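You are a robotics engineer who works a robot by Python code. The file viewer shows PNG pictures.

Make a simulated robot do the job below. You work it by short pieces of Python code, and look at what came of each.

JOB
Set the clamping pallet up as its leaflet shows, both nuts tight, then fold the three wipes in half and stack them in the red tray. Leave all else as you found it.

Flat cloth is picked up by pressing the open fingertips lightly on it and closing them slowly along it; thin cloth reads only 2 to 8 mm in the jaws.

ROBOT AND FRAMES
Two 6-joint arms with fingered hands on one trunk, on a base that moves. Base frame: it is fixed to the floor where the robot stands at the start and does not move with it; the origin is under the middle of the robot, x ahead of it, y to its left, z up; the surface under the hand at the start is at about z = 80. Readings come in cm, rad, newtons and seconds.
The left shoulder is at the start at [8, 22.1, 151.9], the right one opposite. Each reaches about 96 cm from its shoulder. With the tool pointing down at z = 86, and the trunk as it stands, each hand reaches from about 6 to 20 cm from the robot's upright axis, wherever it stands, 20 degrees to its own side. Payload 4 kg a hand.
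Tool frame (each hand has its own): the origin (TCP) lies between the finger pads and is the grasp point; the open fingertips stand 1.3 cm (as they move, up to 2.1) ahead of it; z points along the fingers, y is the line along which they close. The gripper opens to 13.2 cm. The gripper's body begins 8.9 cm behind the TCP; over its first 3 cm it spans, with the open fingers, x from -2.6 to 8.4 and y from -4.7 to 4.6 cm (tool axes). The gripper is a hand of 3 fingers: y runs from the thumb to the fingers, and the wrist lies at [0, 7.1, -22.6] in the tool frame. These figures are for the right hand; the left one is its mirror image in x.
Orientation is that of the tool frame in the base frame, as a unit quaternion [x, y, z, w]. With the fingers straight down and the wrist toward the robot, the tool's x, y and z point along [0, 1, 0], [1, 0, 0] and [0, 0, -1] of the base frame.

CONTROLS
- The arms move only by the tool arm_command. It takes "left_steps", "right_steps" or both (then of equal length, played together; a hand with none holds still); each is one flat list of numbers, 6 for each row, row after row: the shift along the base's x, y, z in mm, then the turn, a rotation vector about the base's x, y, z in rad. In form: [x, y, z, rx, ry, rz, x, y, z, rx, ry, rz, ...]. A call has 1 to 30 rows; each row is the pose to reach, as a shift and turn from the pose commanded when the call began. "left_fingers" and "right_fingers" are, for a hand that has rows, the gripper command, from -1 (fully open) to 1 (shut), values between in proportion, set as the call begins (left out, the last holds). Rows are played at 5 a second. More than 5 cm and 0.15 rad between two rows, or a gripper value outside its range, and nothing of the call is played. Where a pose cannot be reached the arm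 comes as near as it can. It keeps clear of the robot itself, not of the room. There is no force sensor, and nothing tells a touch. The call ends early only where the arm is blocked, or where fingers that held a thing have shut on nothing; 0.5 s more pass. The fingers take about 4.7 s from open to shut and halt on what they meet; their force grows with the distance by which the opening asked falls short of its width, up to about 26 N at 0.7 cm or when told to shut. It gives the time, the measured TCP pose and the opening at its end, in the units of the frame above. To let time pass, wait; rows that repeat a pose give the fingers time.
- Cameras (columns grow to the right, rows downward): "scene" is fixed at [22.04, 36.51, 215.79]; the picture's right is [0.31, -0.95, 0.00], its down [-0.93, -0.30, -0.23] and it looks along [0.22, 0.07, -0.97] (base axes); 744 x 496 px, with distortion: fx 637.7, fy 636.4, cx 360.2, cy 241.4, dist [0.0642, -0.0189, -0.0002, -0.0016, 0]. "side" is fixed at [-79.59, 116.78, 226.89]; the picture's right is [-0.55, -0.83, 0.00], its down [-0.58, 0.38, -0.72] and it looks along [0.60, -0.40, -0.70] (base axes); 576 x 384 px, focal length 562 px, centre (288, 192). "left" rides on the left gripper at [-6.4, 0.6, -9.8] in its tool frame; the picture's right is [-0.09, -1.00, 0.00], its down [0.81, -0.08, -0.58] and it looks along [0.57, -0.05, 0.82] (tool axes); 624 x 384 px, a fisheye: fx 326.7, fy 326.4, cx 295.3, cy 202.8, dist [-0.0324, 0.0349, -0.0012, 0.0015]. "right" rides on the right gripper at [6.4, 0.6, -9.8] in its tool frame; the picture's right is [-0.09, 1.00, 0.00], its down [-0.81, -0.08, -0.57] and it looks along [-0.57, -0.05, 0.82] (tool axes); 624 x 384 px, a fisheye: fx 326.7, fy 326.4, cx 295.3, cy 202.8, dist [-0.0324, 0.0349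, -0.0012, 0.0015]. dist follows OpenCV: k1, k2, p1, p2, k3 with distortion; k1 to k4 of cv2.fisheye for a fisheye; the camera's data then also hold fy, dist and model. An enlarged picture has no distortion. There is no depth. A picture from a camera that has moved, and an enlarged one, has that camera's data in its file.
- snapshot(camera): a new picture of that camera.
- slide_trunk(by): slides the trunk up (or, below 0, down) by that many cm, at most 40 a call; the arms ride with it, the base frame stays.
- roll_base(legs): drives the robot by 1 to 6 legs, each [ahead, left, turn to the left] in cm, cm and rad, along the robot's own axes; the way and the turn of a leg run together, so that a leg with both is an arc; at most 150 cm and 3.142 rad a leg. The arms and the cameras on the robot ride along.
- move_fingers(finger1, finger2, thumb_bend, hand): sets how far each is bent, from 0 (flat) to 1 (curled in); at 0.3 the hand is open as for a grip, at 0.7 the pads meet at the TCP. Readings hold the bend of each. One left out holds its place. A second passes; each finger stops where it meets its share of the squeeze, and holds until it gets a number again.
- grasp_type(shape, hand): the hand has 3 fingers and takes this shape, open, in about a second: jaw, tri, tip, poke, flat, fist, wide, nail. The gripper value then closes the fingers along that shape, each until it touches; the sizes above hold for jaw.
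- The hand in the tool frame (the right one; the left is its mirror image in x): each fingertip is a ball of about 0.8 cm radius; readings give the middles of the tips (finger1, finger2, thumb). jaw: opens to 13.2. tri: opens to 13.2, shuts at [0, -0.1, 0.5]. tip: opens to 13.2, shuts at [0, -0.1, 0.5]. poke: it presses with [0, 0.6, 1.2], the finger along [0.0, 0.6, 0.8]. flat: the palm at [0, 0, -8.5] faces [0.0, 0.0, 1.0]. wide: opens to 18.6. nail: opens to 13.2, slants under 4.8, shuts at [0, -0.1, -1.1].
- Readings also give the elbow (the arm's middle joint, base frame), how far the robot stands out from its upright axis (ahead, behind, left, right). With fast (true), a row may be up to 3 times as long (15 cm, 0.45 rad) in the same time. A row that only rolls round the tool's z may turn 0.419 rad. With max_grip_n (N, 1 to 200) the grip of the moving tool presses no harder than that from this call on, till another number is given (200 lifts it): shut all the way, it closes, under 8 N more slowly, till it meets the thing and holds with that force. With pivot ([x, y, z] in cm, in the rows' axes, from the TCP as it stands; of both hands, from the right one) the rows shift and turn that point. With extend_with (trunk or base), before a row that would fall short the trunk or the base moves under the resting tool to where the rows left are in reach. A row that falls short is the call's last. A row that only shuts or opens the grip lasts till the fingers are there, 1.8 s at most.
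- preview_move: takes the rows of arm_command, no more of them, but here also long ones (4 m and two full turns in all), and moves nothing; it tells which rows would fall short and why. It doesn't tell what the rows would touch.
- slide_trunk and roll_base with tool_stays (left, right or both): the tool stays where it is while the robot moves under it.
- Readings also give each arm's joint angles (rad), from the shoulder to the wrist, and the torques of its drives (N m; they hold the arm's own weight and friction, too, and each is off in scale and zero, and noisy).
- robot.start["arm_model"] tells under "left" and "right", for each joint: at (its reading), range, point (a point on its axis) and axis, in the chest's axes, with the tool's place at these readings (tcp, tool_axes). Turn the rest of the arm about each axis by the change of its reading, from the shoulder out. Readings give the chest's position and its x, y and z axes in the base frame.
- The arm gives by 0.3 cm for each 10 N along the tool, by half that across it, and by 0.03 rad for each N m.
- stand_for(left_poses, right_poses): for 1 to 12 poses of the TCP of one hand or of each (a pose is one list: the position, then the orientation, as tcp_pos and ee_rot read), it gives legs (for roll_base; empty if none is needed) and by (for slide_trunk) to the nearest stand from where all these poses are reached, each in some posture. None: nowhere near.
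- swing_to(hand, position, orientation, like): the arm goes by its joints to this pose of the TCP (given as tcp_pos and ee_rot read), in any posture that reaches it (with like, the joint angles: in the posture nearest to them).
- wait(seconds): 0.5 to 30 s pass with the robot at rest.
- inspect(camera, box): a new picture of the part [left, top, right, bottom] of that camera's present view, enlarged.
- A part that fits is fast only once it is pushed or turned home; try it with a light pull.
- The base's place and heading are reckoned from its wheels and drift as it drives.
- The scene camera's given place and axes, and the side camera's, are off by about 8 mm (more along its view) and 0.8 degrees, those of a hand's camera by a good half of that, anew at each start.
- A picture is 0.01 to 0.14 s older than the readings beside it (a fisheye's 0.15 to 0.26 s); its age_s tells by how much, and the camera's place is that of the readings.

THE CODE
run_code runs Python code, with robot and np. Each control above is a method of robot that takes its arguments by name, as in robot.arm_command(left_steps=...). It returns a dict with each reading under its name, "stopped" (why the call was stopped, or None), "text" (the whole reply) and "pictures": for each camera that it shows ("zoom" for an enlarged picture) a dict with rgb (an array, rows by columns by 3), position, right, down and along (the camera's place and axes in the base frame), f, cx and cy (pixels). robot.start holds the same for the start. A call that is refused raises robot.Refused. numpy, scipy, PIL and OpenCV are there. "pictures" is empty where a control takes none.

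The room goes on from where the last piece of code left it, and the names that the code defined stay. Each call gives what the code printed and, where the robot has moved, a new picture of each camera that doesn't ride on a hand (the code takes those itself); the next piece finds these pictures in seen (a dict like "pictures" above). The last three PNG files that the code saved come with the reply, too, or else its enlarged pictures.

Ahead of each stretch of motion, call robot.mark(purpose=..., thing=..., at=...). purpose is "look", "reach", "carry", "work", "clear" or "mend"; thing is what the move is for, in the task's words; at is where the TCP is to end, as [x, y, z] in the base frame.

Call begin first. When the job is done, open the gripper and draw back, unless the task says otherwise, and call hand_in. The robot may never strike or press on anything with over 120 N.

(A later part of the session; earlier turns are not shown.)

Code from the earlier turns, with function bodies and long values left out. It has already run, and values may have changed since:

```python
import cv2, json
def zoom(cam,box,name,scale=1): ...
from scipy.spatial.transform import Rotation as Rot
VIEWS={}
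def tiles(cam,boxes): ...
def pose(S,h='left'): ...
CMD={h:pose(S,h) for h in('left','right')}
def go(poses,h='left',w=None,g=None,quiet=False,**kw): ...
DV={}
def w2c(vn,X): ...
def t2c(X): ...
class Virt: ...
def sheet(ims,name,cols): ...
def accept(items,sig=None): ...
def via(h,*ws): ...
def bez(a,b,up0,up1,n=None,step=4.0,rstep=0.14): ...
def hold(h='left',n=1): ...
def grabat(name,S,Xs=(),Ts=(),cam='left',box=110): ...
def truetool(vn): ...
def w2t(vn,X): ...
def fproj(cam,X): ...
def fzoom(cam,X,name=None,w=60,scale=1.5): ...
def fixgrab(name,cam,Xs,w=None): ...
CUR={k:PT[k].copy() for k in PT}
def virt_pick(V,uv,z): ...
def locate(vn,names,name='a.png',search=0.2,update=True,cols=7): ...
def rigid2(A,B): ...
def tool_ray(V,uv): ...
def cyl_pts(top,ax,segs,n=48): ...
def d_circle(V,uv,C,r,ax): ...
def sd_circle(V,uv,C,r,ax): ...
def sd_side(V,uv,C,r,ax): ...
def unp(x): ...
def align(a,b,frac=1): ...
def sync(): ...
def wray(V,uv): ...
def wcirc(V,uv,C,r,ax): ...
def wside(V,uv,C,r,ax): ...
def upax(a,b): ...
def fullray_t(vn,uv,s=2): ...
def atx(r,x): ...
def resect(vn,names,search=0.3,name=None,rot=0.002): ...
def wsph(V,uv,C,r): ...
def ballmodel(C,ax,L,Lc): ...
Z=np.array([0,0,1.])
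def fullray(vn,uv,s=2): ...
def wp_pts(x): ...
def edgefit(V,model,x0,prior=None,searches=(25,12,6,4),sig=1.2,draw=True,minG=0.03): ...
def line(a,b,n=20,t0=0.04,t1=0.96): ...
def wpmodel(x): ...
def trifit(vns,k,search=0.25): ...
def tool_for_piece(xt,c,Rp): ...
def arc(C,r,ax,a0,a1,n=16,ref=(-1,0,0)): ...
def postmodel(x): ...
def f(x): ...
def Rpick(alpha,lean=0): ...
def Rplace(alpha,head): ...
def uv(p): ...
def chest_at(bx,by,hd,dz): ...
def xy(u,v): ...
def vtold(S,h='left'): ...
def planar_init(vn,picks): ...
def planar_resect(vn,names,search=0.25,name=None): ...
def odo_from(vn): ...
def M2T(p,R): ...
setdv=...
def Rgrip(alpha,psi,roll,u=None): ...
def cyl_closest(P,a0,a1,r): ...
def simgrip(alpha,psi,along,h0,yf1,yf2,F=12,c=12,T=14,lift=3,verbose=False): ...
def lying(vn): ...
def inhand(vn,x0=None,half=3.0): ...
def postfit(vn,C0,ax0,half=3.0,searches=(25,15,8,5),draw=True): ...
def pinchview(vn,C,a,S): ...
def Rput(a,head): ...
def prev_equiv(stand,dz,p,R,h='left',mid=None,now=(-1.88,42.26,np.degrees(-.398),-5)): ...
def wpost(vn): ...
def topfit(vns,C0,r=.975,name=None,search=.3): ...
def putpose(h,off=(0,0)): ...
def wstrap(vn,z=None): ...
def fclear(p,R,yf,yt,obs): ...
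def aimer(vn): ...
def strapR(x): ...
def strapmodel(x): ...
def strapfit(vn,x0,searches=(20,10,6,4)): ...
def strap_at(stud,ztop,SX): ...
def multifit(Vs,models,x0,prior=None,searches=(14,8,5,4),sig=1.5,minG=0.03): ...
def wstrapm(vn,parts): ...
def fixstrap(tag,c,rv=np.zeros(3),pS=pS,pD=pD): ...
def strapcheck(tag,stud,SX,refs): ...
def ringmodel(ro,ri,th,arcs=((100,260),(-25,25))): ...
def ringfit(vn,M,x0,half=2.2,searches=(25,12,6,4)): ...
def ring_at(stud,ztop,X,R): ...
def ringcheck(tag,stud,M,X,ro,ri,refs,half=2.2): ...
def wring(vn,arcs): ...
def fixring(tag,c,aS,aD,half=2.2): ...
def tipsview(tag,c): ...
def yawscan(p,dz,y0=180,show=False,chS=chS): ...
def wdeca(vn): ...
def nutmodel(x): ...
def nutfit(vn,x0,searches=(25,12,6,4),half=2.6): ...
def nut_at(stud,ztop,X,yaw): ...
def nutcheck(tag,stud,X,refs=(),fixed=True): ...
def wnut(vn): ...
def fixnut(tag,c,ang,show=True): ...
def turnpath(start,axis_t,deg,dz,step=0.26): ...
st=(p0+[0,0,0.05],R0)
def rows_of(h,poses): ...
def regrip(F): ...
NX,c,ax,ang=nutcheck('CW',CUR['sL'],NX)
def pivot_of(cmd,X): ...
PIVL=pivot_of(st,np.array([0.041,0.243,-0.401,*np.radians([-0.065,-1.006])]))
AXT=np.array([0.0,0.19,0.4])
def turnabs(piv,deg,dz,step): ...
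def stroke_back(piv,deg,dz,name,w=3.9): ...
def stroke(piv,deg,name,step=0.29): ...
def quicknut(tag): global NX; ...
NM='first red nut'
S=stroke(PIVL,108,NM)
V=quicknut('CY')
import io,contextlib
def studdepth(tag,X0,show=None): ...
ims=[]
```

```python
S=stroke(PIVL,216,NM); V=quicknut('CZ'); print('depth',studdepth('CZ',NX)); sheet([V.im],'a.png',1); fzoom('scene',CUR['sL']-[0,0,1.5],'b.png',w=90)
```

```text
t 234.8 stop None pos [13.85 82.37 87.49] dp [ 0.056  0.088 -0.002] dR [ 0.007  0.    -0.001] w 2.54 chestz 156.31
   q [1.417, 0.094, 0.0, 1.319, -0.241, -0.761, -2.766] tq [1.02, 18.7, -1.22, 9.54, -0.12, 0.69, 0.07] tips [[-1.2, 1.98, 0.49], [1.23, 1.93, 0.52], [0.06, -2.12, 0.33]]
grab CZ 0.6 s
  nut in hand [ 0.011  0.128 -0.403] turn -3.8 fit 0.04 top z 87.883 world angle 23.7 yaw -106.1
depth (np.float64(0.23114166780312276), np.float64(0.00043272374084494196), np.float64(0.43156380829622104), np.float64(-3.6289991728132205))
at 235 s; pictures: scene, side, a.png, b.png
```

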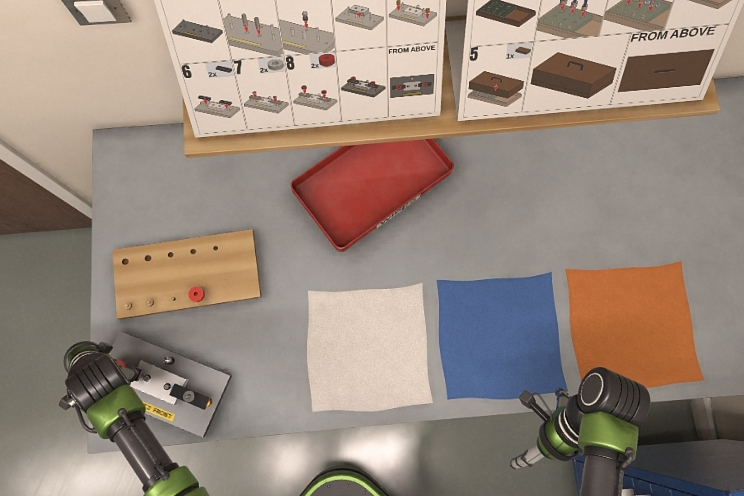

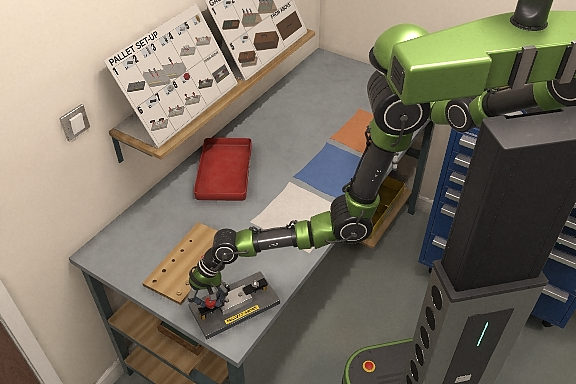

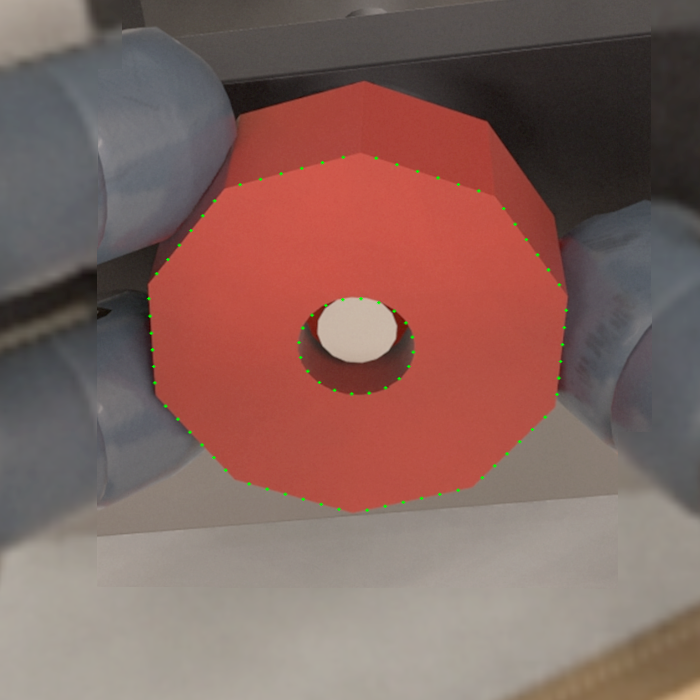

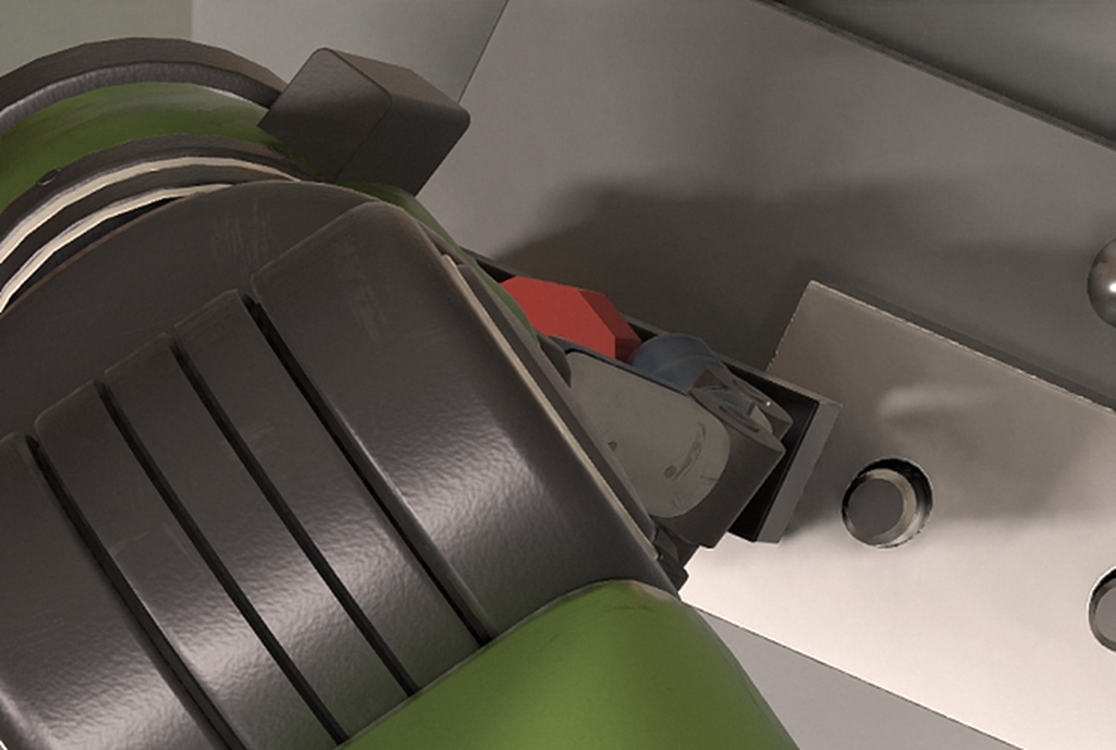

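```python
S=stroke_back(PIVL,292,0.0,NM); S=regrip(20); quicknut('DA'); print('depth',studdepth('DA',NX)[0])
S=stroke(PIVL,120,NM,step=.25); V=quicknut('DB'); print('depth',studdepth('DB',NX)[0]); sheet([V.im],'a.png',1); fzoom('side',CUR['sL']-[0,0,1.5],'b.png',w=60)
```

```text
t 239.6 stop None pos [13.99 82.29 87.54] dp [0.057 0.181 0.048] dR [ 0.    -0.007  0.002] w 3.89 chestz 156.32
   q [1.578, 0.18, 0.0, 1.213, 0.667, -1.127, 1.841] tq [0.28, 17.61, -1.34, 7.8, 0.18, 0.11, -0.05] tips [[-1.22, 2.64, 0.51], [1.22, 2.69, 0.49], [-0.08, -2.74, 0.4]]
t 240.9 stop None pos [14.05 82.23 87.47] dp [ 0.117  0.121 -0.022] dR [ 0.002 -0.003  0.001] w 2.38 chestz 156.31
   q [1.576, 0.178, 0.0, 1.215, 0.665, -1.124, 1.841] tq [0.66, 18.57, -1.35, 8.31, 0.33, 0.14, -0.01] tips [[-1.13, 1.98, 0.5], [1.17, 2.01, 0.51], [-0.02, -1.91, 0.34]]
grab DA 0.6 s
  nut in hand [-0.012  0.238 -0.429] turn 0.4 fit 0.04 top z 87.888 world angle 23.5 yaw -174.0
depth 0.22878330154041618
t 243.5 stop None pos [13.68 82.02 87.42] dp [ 0.029  0.108 -0.03 ] dR [-0.008  0.002 -0.002] w 2.44 chestz 156.31
   q [1.466, 0.553, 0.0, 0.641, 0.051, -1.874, 0.065] tq [0.06, 27.49, -1.35, 7.44, 0.22, -0.25, -0.22] tips [[-1.13, 1.98, 0.5], [1.17, 1.91, 0.47], [-0.02, -1.91, 0.34]]
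grab DB 0.6 s
  nut in hand [ 0.005  0.204 -0.446] turn 0.4 fit 0.05 top z 87.874 world angle 11.4 yaw 65.9
depth 0.18977204088935828
at 243 s; pictures: scene, side, a.png, b.png
```

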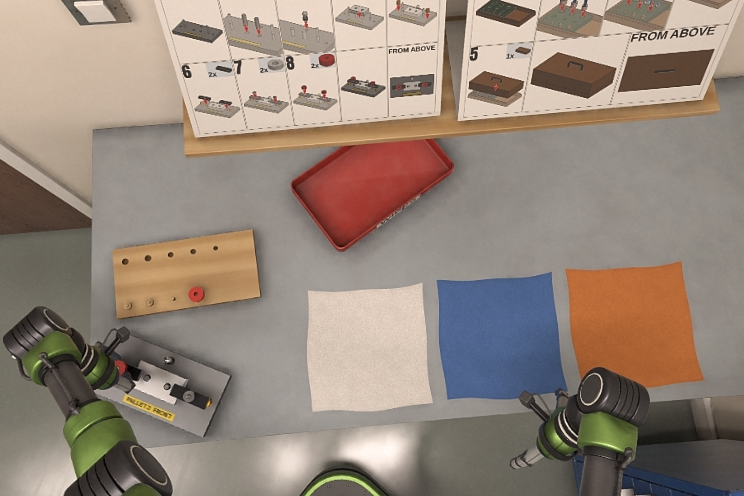

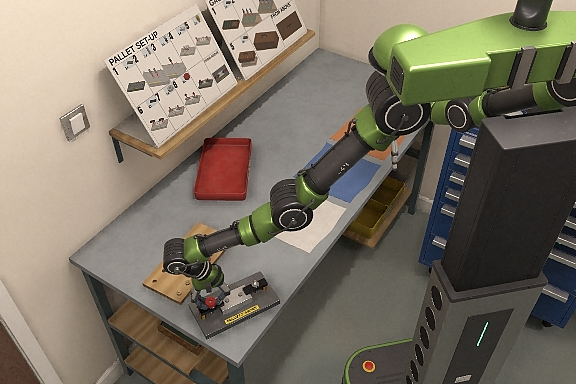

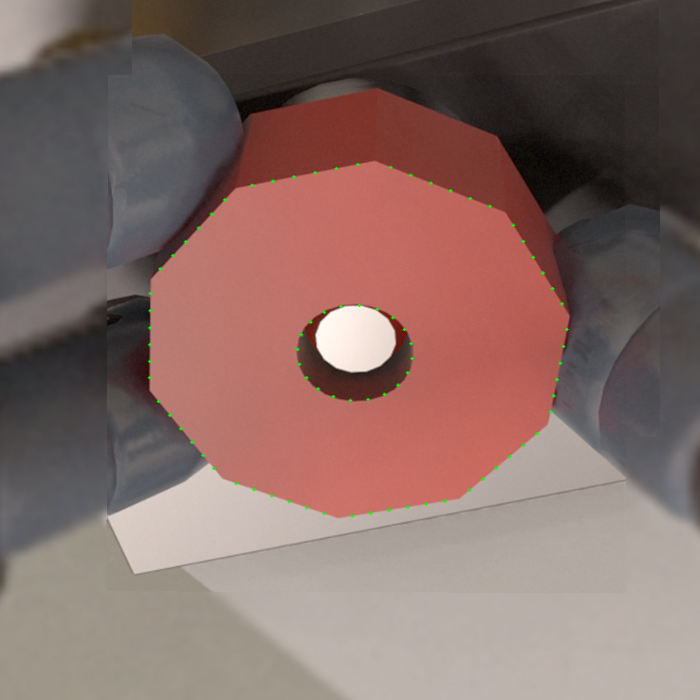

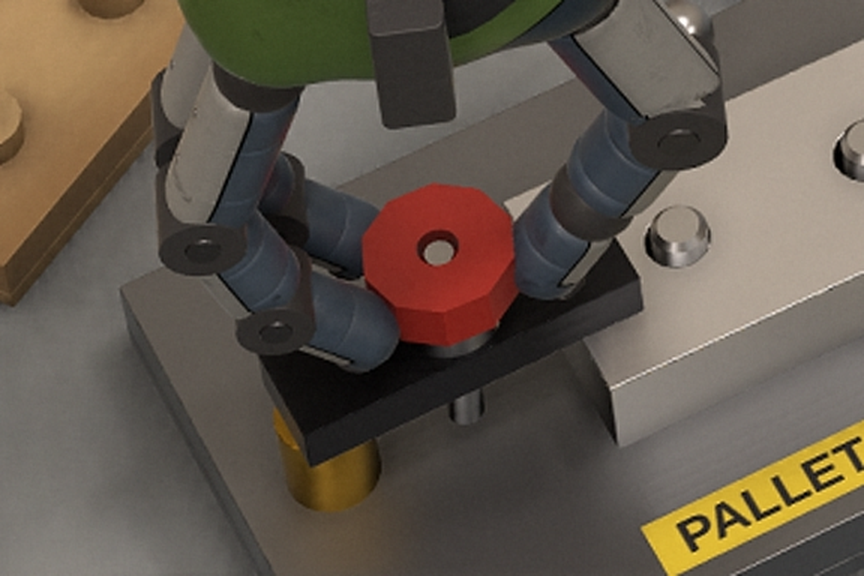

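```python
def toolmoment(S):
    """wrench at the TCP that best explains the drive torques, less a free-hanging model, is too noisy; report the wrist drives and the twist lag instead"""
    p,R=pose(S,'left'); return np.degrees(Rot.from_matrix(R@CMD['left'][1].T).as_rotvec()[2])
S=stroke(PIVL,54,NM,step=.2); V=quicknut('DC'); print('depth',studdepth('DC',NX)[0],'twist lag deg',toolmoment(S)); sheet([V.im],'a.png',1); fzoom('side',CUR['sL']-[0,0,1.5],'b.png',w=60)
```

```text
t 245.1 stop None pos [13.56 82.21 87.4 ] dp [ 0.019  0.156 -0.031] dR [-0.001  0.009  0.001] w 2.44 chestz 156.31
   q [1.36, 0.459, 0.0, 0.798, -0.459, -1.768, -0.735] tq [-0.57, 25.72, -1.33, 7.66, -0.24, -0.16, -0.11] tips [[-1.13, 1.98, 0.5], [1.17, 1.91, 0.47], [-0.02, -1.91, 0.34]]
grab DC 0.6 s
  nut in hand [-0.006  0.201 -0.447] turn -0.6 fit 0.07 top z 87.847 world angle 30.7 yaw 12.1
depth 0.17261089374533903 twist lag deg 0.045625245118278764
at 245 s; pictures: scene, side, a.png, b.png
```

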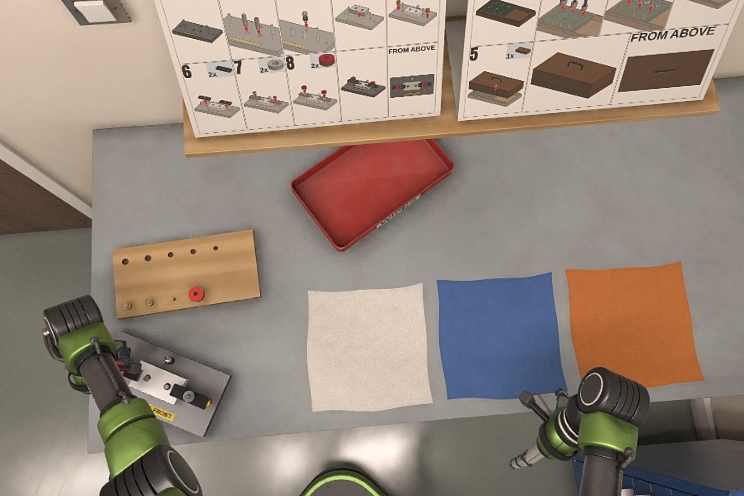

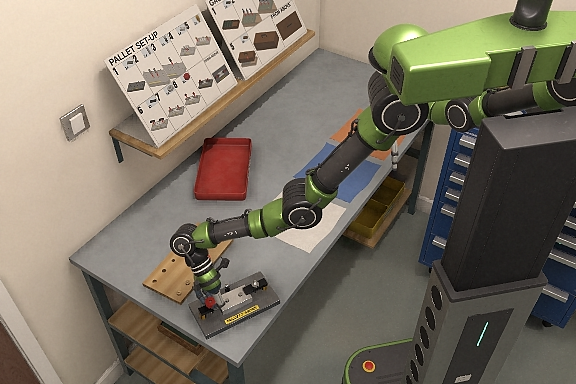

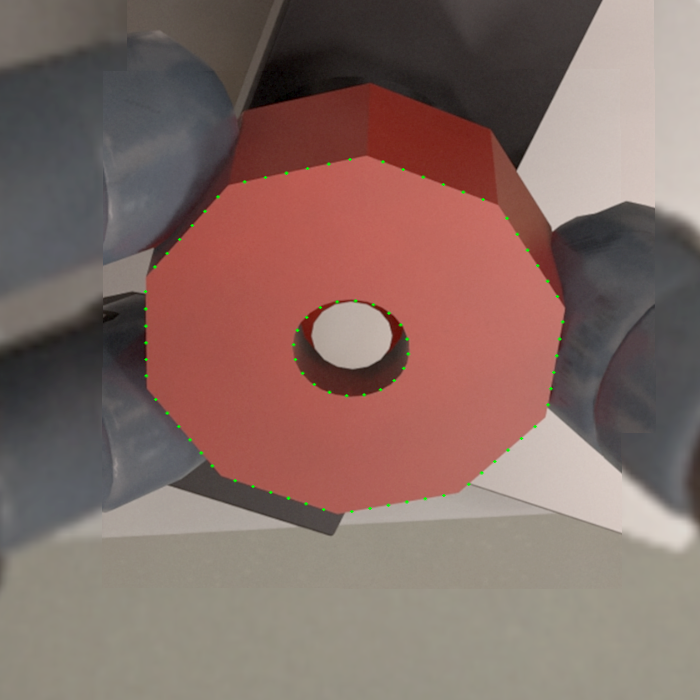

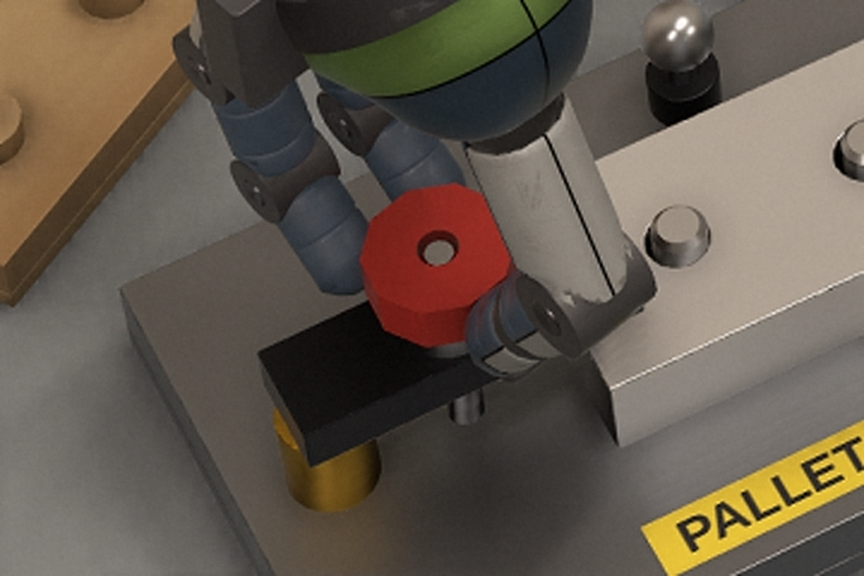

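```python
S=stroke(PIVL,45,NM,step=.2); V=quicknut('DD'); print('depth',studdepth('DD',NX)[0],'twist lag deg',toolmoment(S)); sheet([V.im],'a.png',1); fzoom('side',CUR['sL']-[0,0,1.5],'b.png',w=60)
```

```text
t 246.4 stop None pos [13.61 82.38 87.39] dp [ 0.039  0.177 -0.026] dR [0.005 0.008 0.01 ] w 2.44 chestz 156.32
   q [1.314, 0.295, 0.0, 1.051, -0.688, -1.445, -1.37] tq [-1.26, 20.65, -1.34, 7.73, -0.2, -0.05, -0.34] tips [[-1.13, 1.98, 0.5], [1.17, 1.91, 0.47], [-0.02, -1.91, 0.34]]
grab DD 0.6 s
  nut in hand [-0.032  0.21  -0.465] turn -4.7 fit 0.06 top z 87.838 world angle 26.2 yaw -32.4
depth 0.16178640105156425 twist lag deg 0.5733631452587871
at 246 s; pictures: scene, side, a.png, b.png
```

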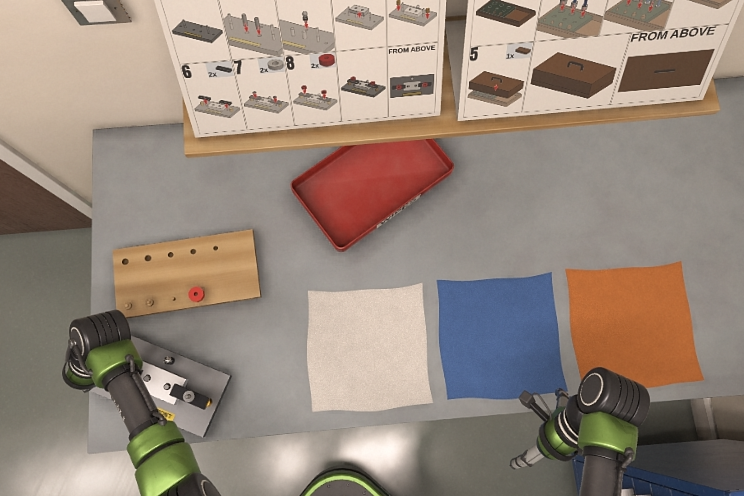

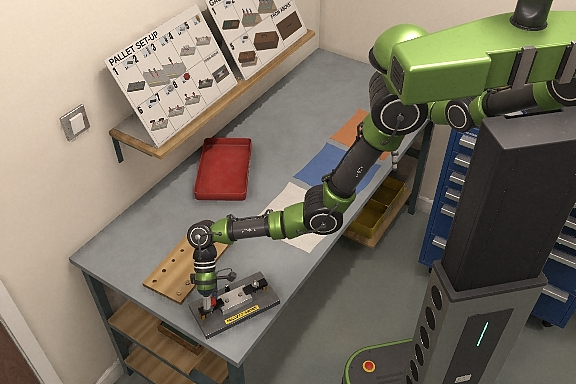

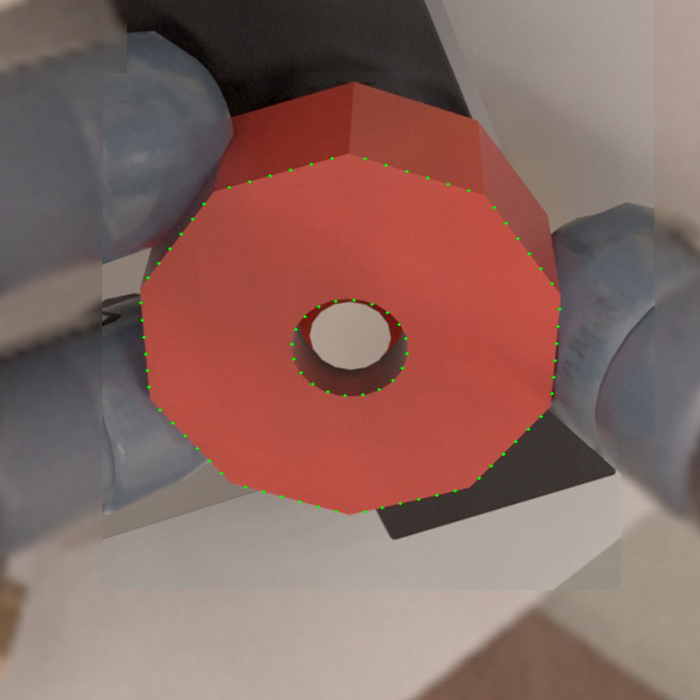

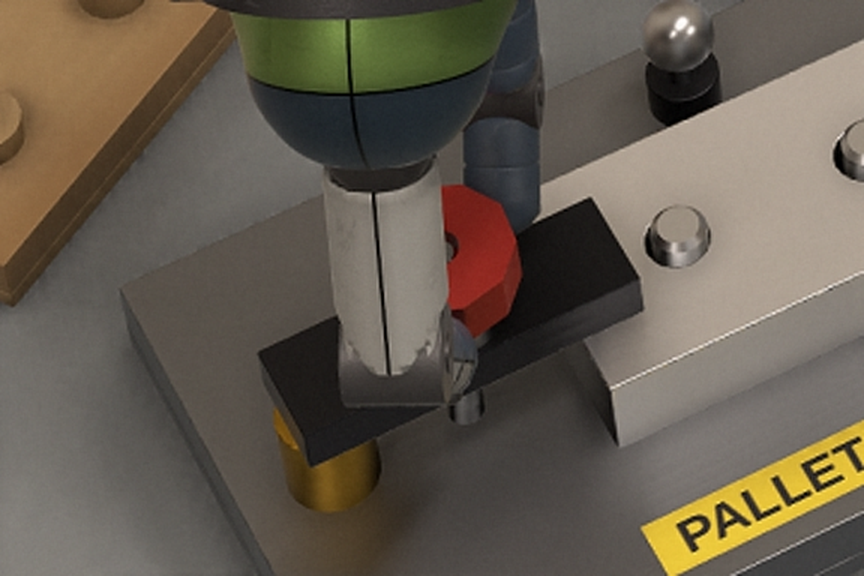

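```python
robot.mark(purpose='work',thing=NM,at=[float(a) for a in CMD['left'][0]])
S=go([CMD['left']]*2+turnabs(PIVL,-25,-0.005,.12),g=1.0,max_grip_n=200); V=quicknut('DE'); print('depth',studdepth('DE',NX)[0],'twist lag deg',toolmoment(S)); sheet([V.im],'a.png',1); fzoom('side',CUR['sL']-[0,0,1.5],'b.png',w=60)
```

```text
t 248.3 stop None pos [13.92 82.55 87.4 ] dp [ 0.287  0.288 -0.011] dR [0.003 0.001 0.001] w 2.34 chestz 156.32
   q [1.325, 0.206, 0.0, 1.176, -0.682, -1.189, -1.749] tq [1.6, 14.36, -1.35, 6.56, -0.51, -0.66, -0.54] tips [[-1.28, 2.11, 0.5], [1.28, 1.79, 0.41], [-0.02, -1.91, 0.34]]
grab DE 0.6 s
  nut in hand [-0.262  0.182 -0.425] turn -13.6 fit 0.09 top z 87.815 world angle 9.7 yaw -57.9
depth 0.15836804496054238 twist lag deg 0.06620954819198778
at 248 s; pictures: scene, side, a.png, b.png
```

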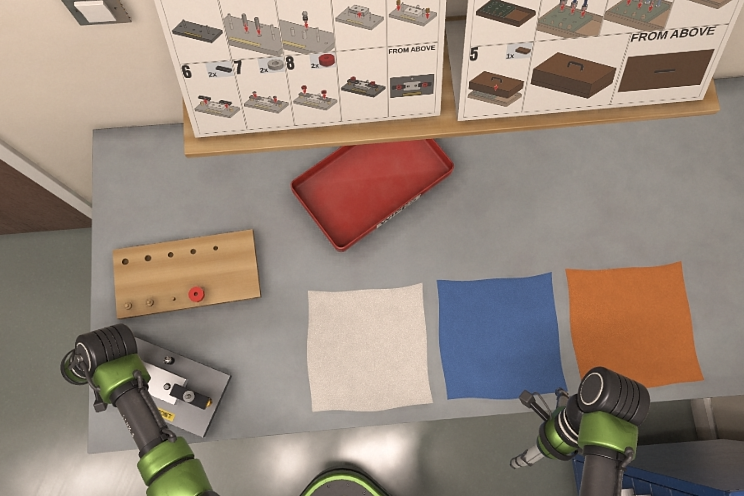

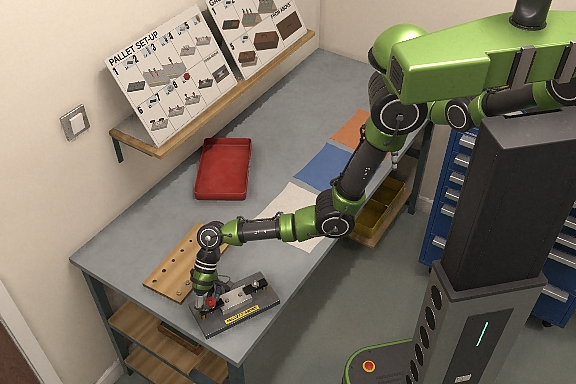

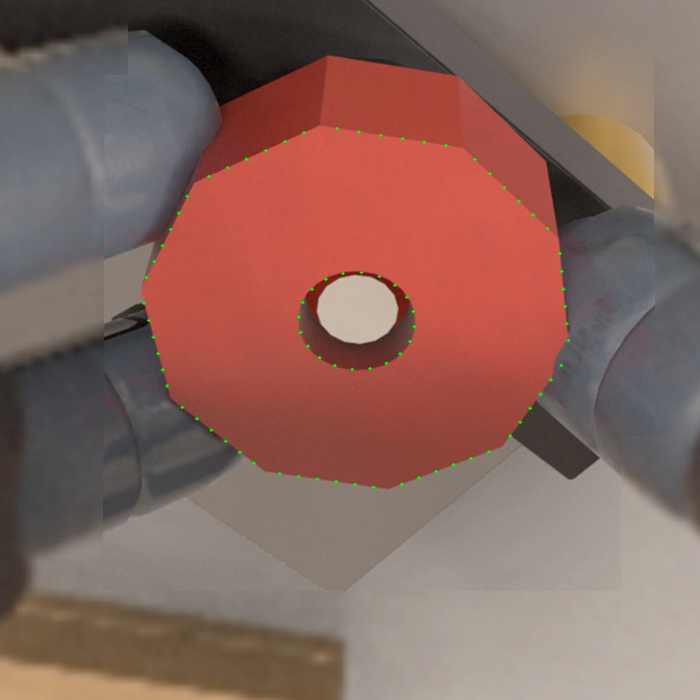

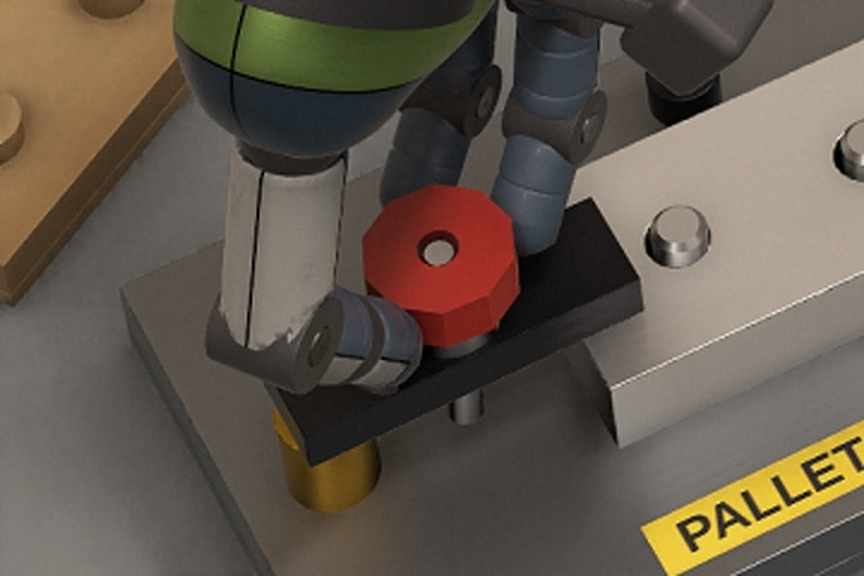

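```python
S=stroke_back(PIVL,20,0.0,NM,w=3.7); S=regrip(200); quicknut('DF'); print('depth',studdepth('DF',NX)[0],'twist lag deg',toolmoment(S))
S=stroke(PIVL,28,NM,step=.12); V=quicknut('DG'); print('depth',studdepth('DG',NX)[0],'twist lag deg',toolmoment(S)); sheet([V.im],'a.png',1); fzoom('side',CUR['sL']-[0,0,1.5],'b.png',w=60)
```

```text
t 250.4 stop None pos [13.64 82.37 87.37] dp [ 0.059  0.153 -0.041] dR [0.003 0.004 0.001] w 3.73 chestz 156.31
   q [1.316, 0.271, 0.0, 1.086, -0.695, -1.391, -1.452] tq [1.27, 20.31, -1.26, 6.92, -0.34, -0.14, 0.0] tips [[-1.21, 2.72, 0.57], [1.19, 2.61, 0.45], [0.01, -2.66, 0.48]]
t 251.8 stop None pos [13.63 82.38 87.34] dp [ 0.049  0.163 -0.071] dR [ 0.003  0.006 -0.001] w 2.57 chestz 156.31
   q [1.316, 0.272, 0.0, 1.082, -0.693, -1.389, -1.454] tq [1.34, 20.37, -1.34, 7.53, -0.48, -0.1, 0.0] tips [[-1.19, 1.99, 0.48], [1.26, 1.93, 0.48], [-0.03, -2.0, 0.26]]
grab DF 0.6 s
  nut in hand [-0.349  0.136 -0.542] turn 7.0 fit 1.00 top z 87.879 world angle 8.9 yaw -38.1
depth 0.36782050272067096 twist lag deg -0.06520358334357483
t 253.5 stop None pos [14.08 82.65 87.41] dp [0.422 0.375 0.009] dR [ 0.009 -0.004  0.007] w 2.51 chestz 156.31
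   q [1.333, 0.18, 0.0, 1.213, -0.656, -1.103, -1.871] tq [3.59, 12.95, -1.34, 6.86, -1.05, -0.89, -0.88] tips [[-1.23, 2.22, 0.58], [1.25, 1.59, 0.46], [0.04, -1.82, 0.21]]
grab DG 0.6 s
  nut in hand [-0.423  0.237 -0.41 ] turn 14.0 fit 0.14 top z 87.806 world angle 10.4 yaw -65.6
depth 0.15815654376454685 twist lag deg 0.39308406719384725
at 254 s; pictures: scene, side, a.png, b.png
```

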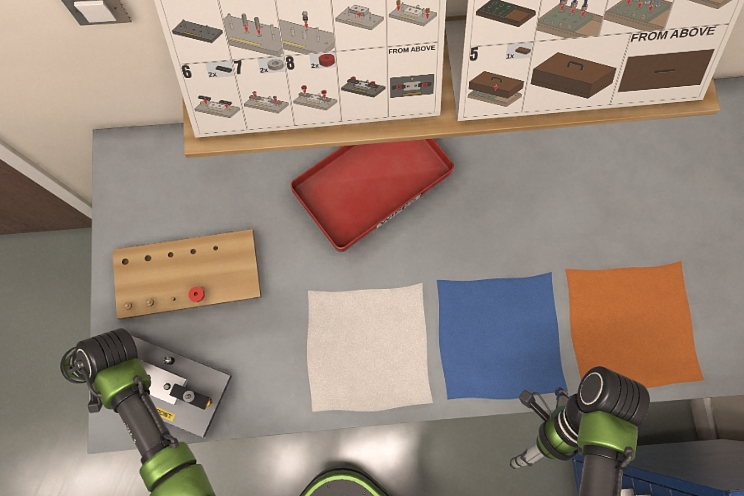

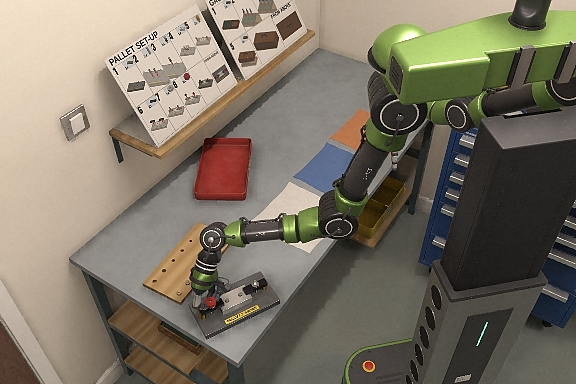

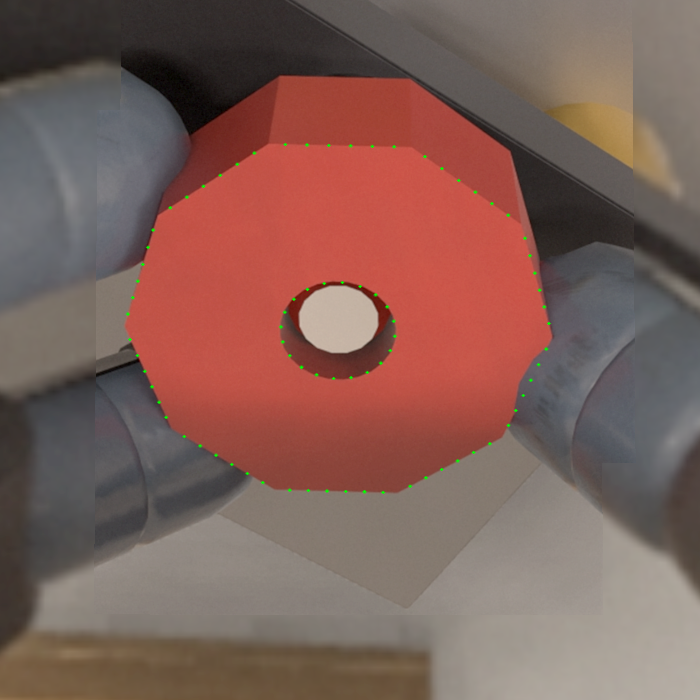

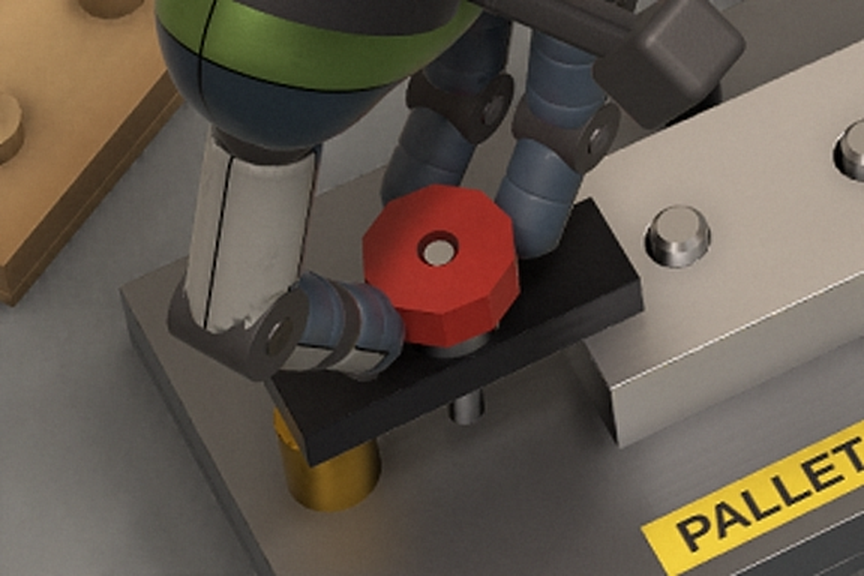

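```python
zoom('scene',[280,125,470,255],'a.png',1.8); zoom('side',[170,110,290,210],'b.png',2); zoom('side',[90,0,340,175],'c.png',2.2)
```

```text
at 254 s; pictures: a.png, b.png, c.png
```

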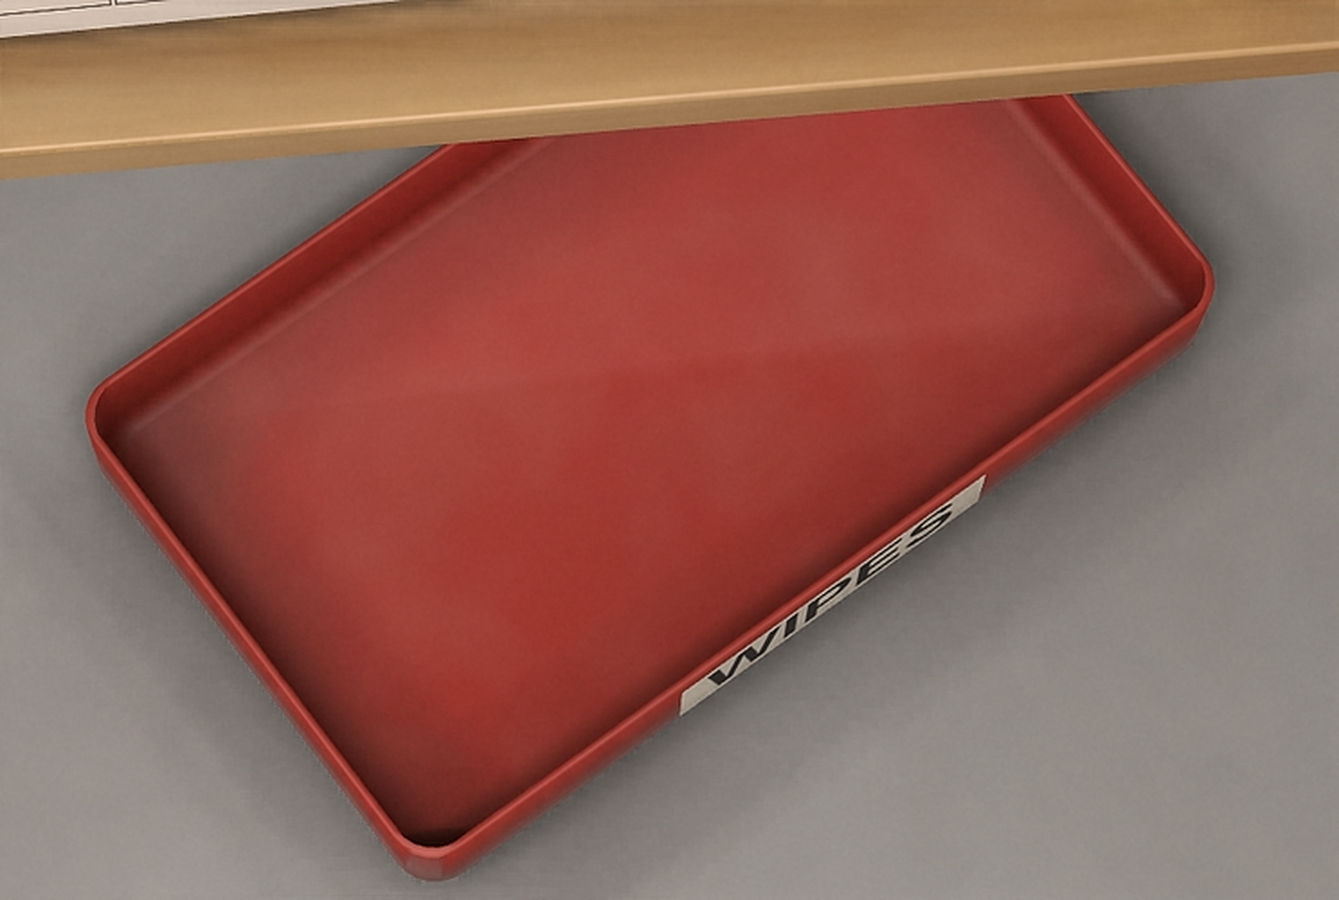

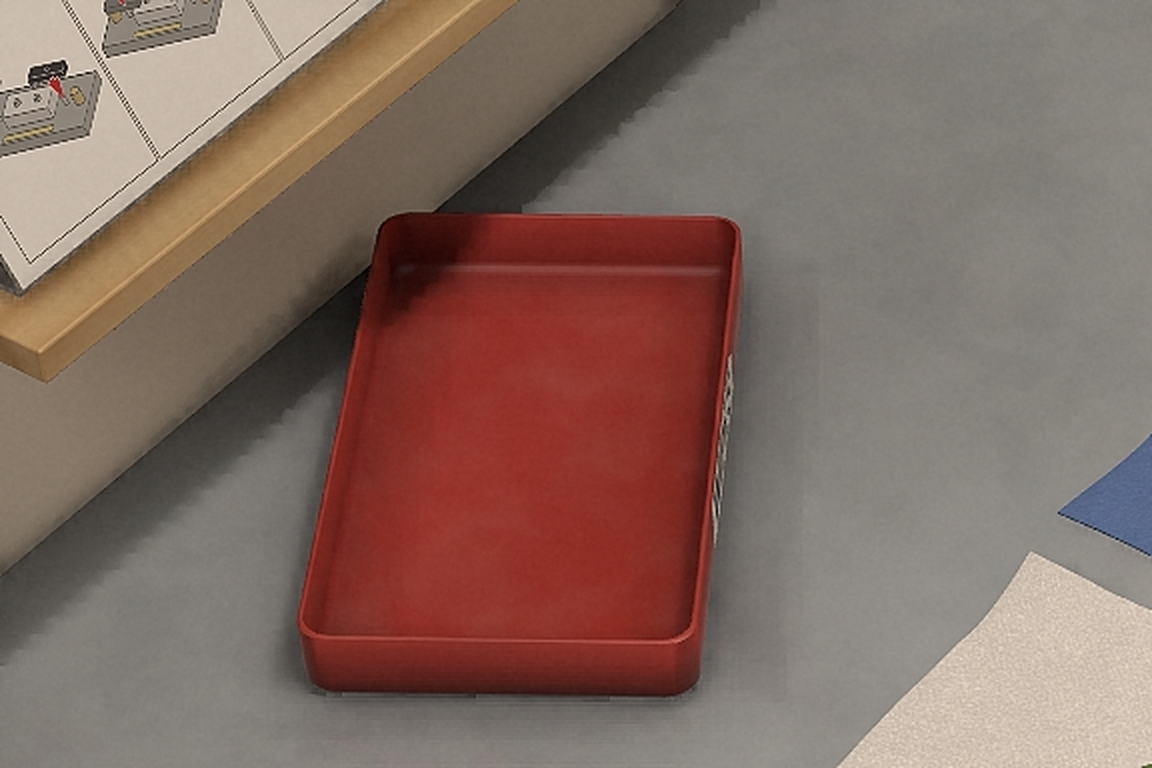

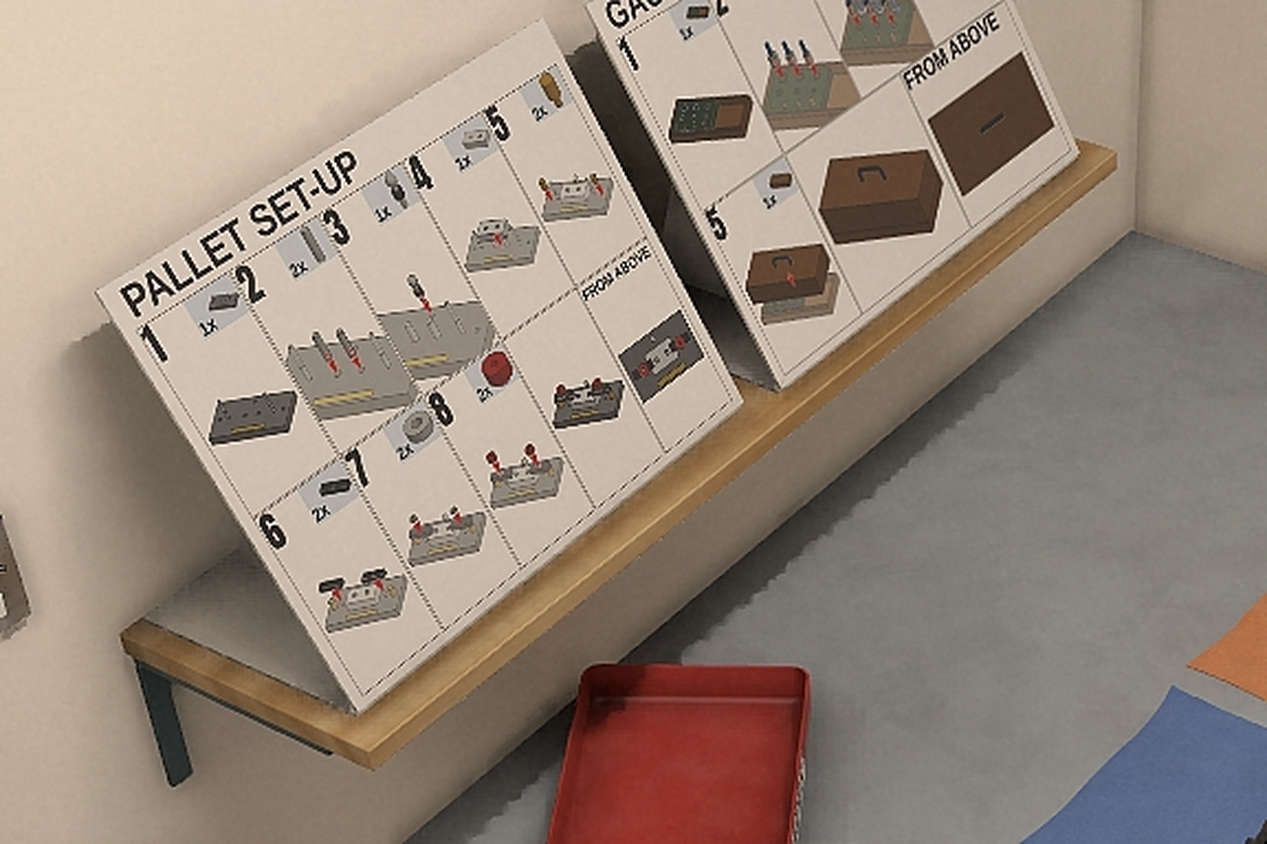

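```python
def bigfix(name,cam,boxes):
    VIEWS[name]=dict(full=robot.snapshot(camera=cam)['pictures'][cam],tiles=tiles(cam,boxes),cam=cam); DV[name]=DV[cam].copy()
bigfix('scT','scene',[[280,125,400,205],[350,125,470,205],[280,180,400,260],[160,110,280,190]]); bigfix('sdT','side',[[175,125,271,189],[175,150,271,214],[115,115,211,179]])
def traym(vn,skip=()):
    def m(x):
        C=x[:3]; e=np.array([np.cos(x[3]),np.sin(x[3]),0]); f=np.cross(Z,e); L,W=x[4]/2,x[5]/2; P=lambda a,b:C+a*L*e+b*W*f
        ls={'near':line(P(-1,-1),P(1,-1),24,.08,.92),'left':line(P(-1,-1),P(-1,1),16,.12,.88),'far':line(P(-1,1),P(1,1),16,.08,.92 if vn=='sdT' else .4),'right':line(P(1,-1),P(1,1),12,.12,.88 if vn=='sdT' else .42)}
        return [w2c(vn,l) for k,l in ls.items() if k not in skip]
    return m
Vs=[Virt(f,w2c(f,[66,48,83])[0],21,n=1000) for f in('scT','sdT')]
for V in Vs: V.gamma(.7)
x0=np.array([65.5,48,84,np.radians(-36),32,19.5])
for V,f in zip(Vs,('scT','sdT')): V.dots(np.vstack(traym(f)(x0)),(255,255,0))
sheet([V.im for V in Vs],'a.png',2)
Vs2=[Virt(f,w2c(f,np.r_[xy(75.4,51)[:2],116])[0],8) for f in('scT','sdT')]; sheet([V.im for V in Vs2],'b.png',2)
```

```text
at 254 s; pictures: a.png, b.png
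```

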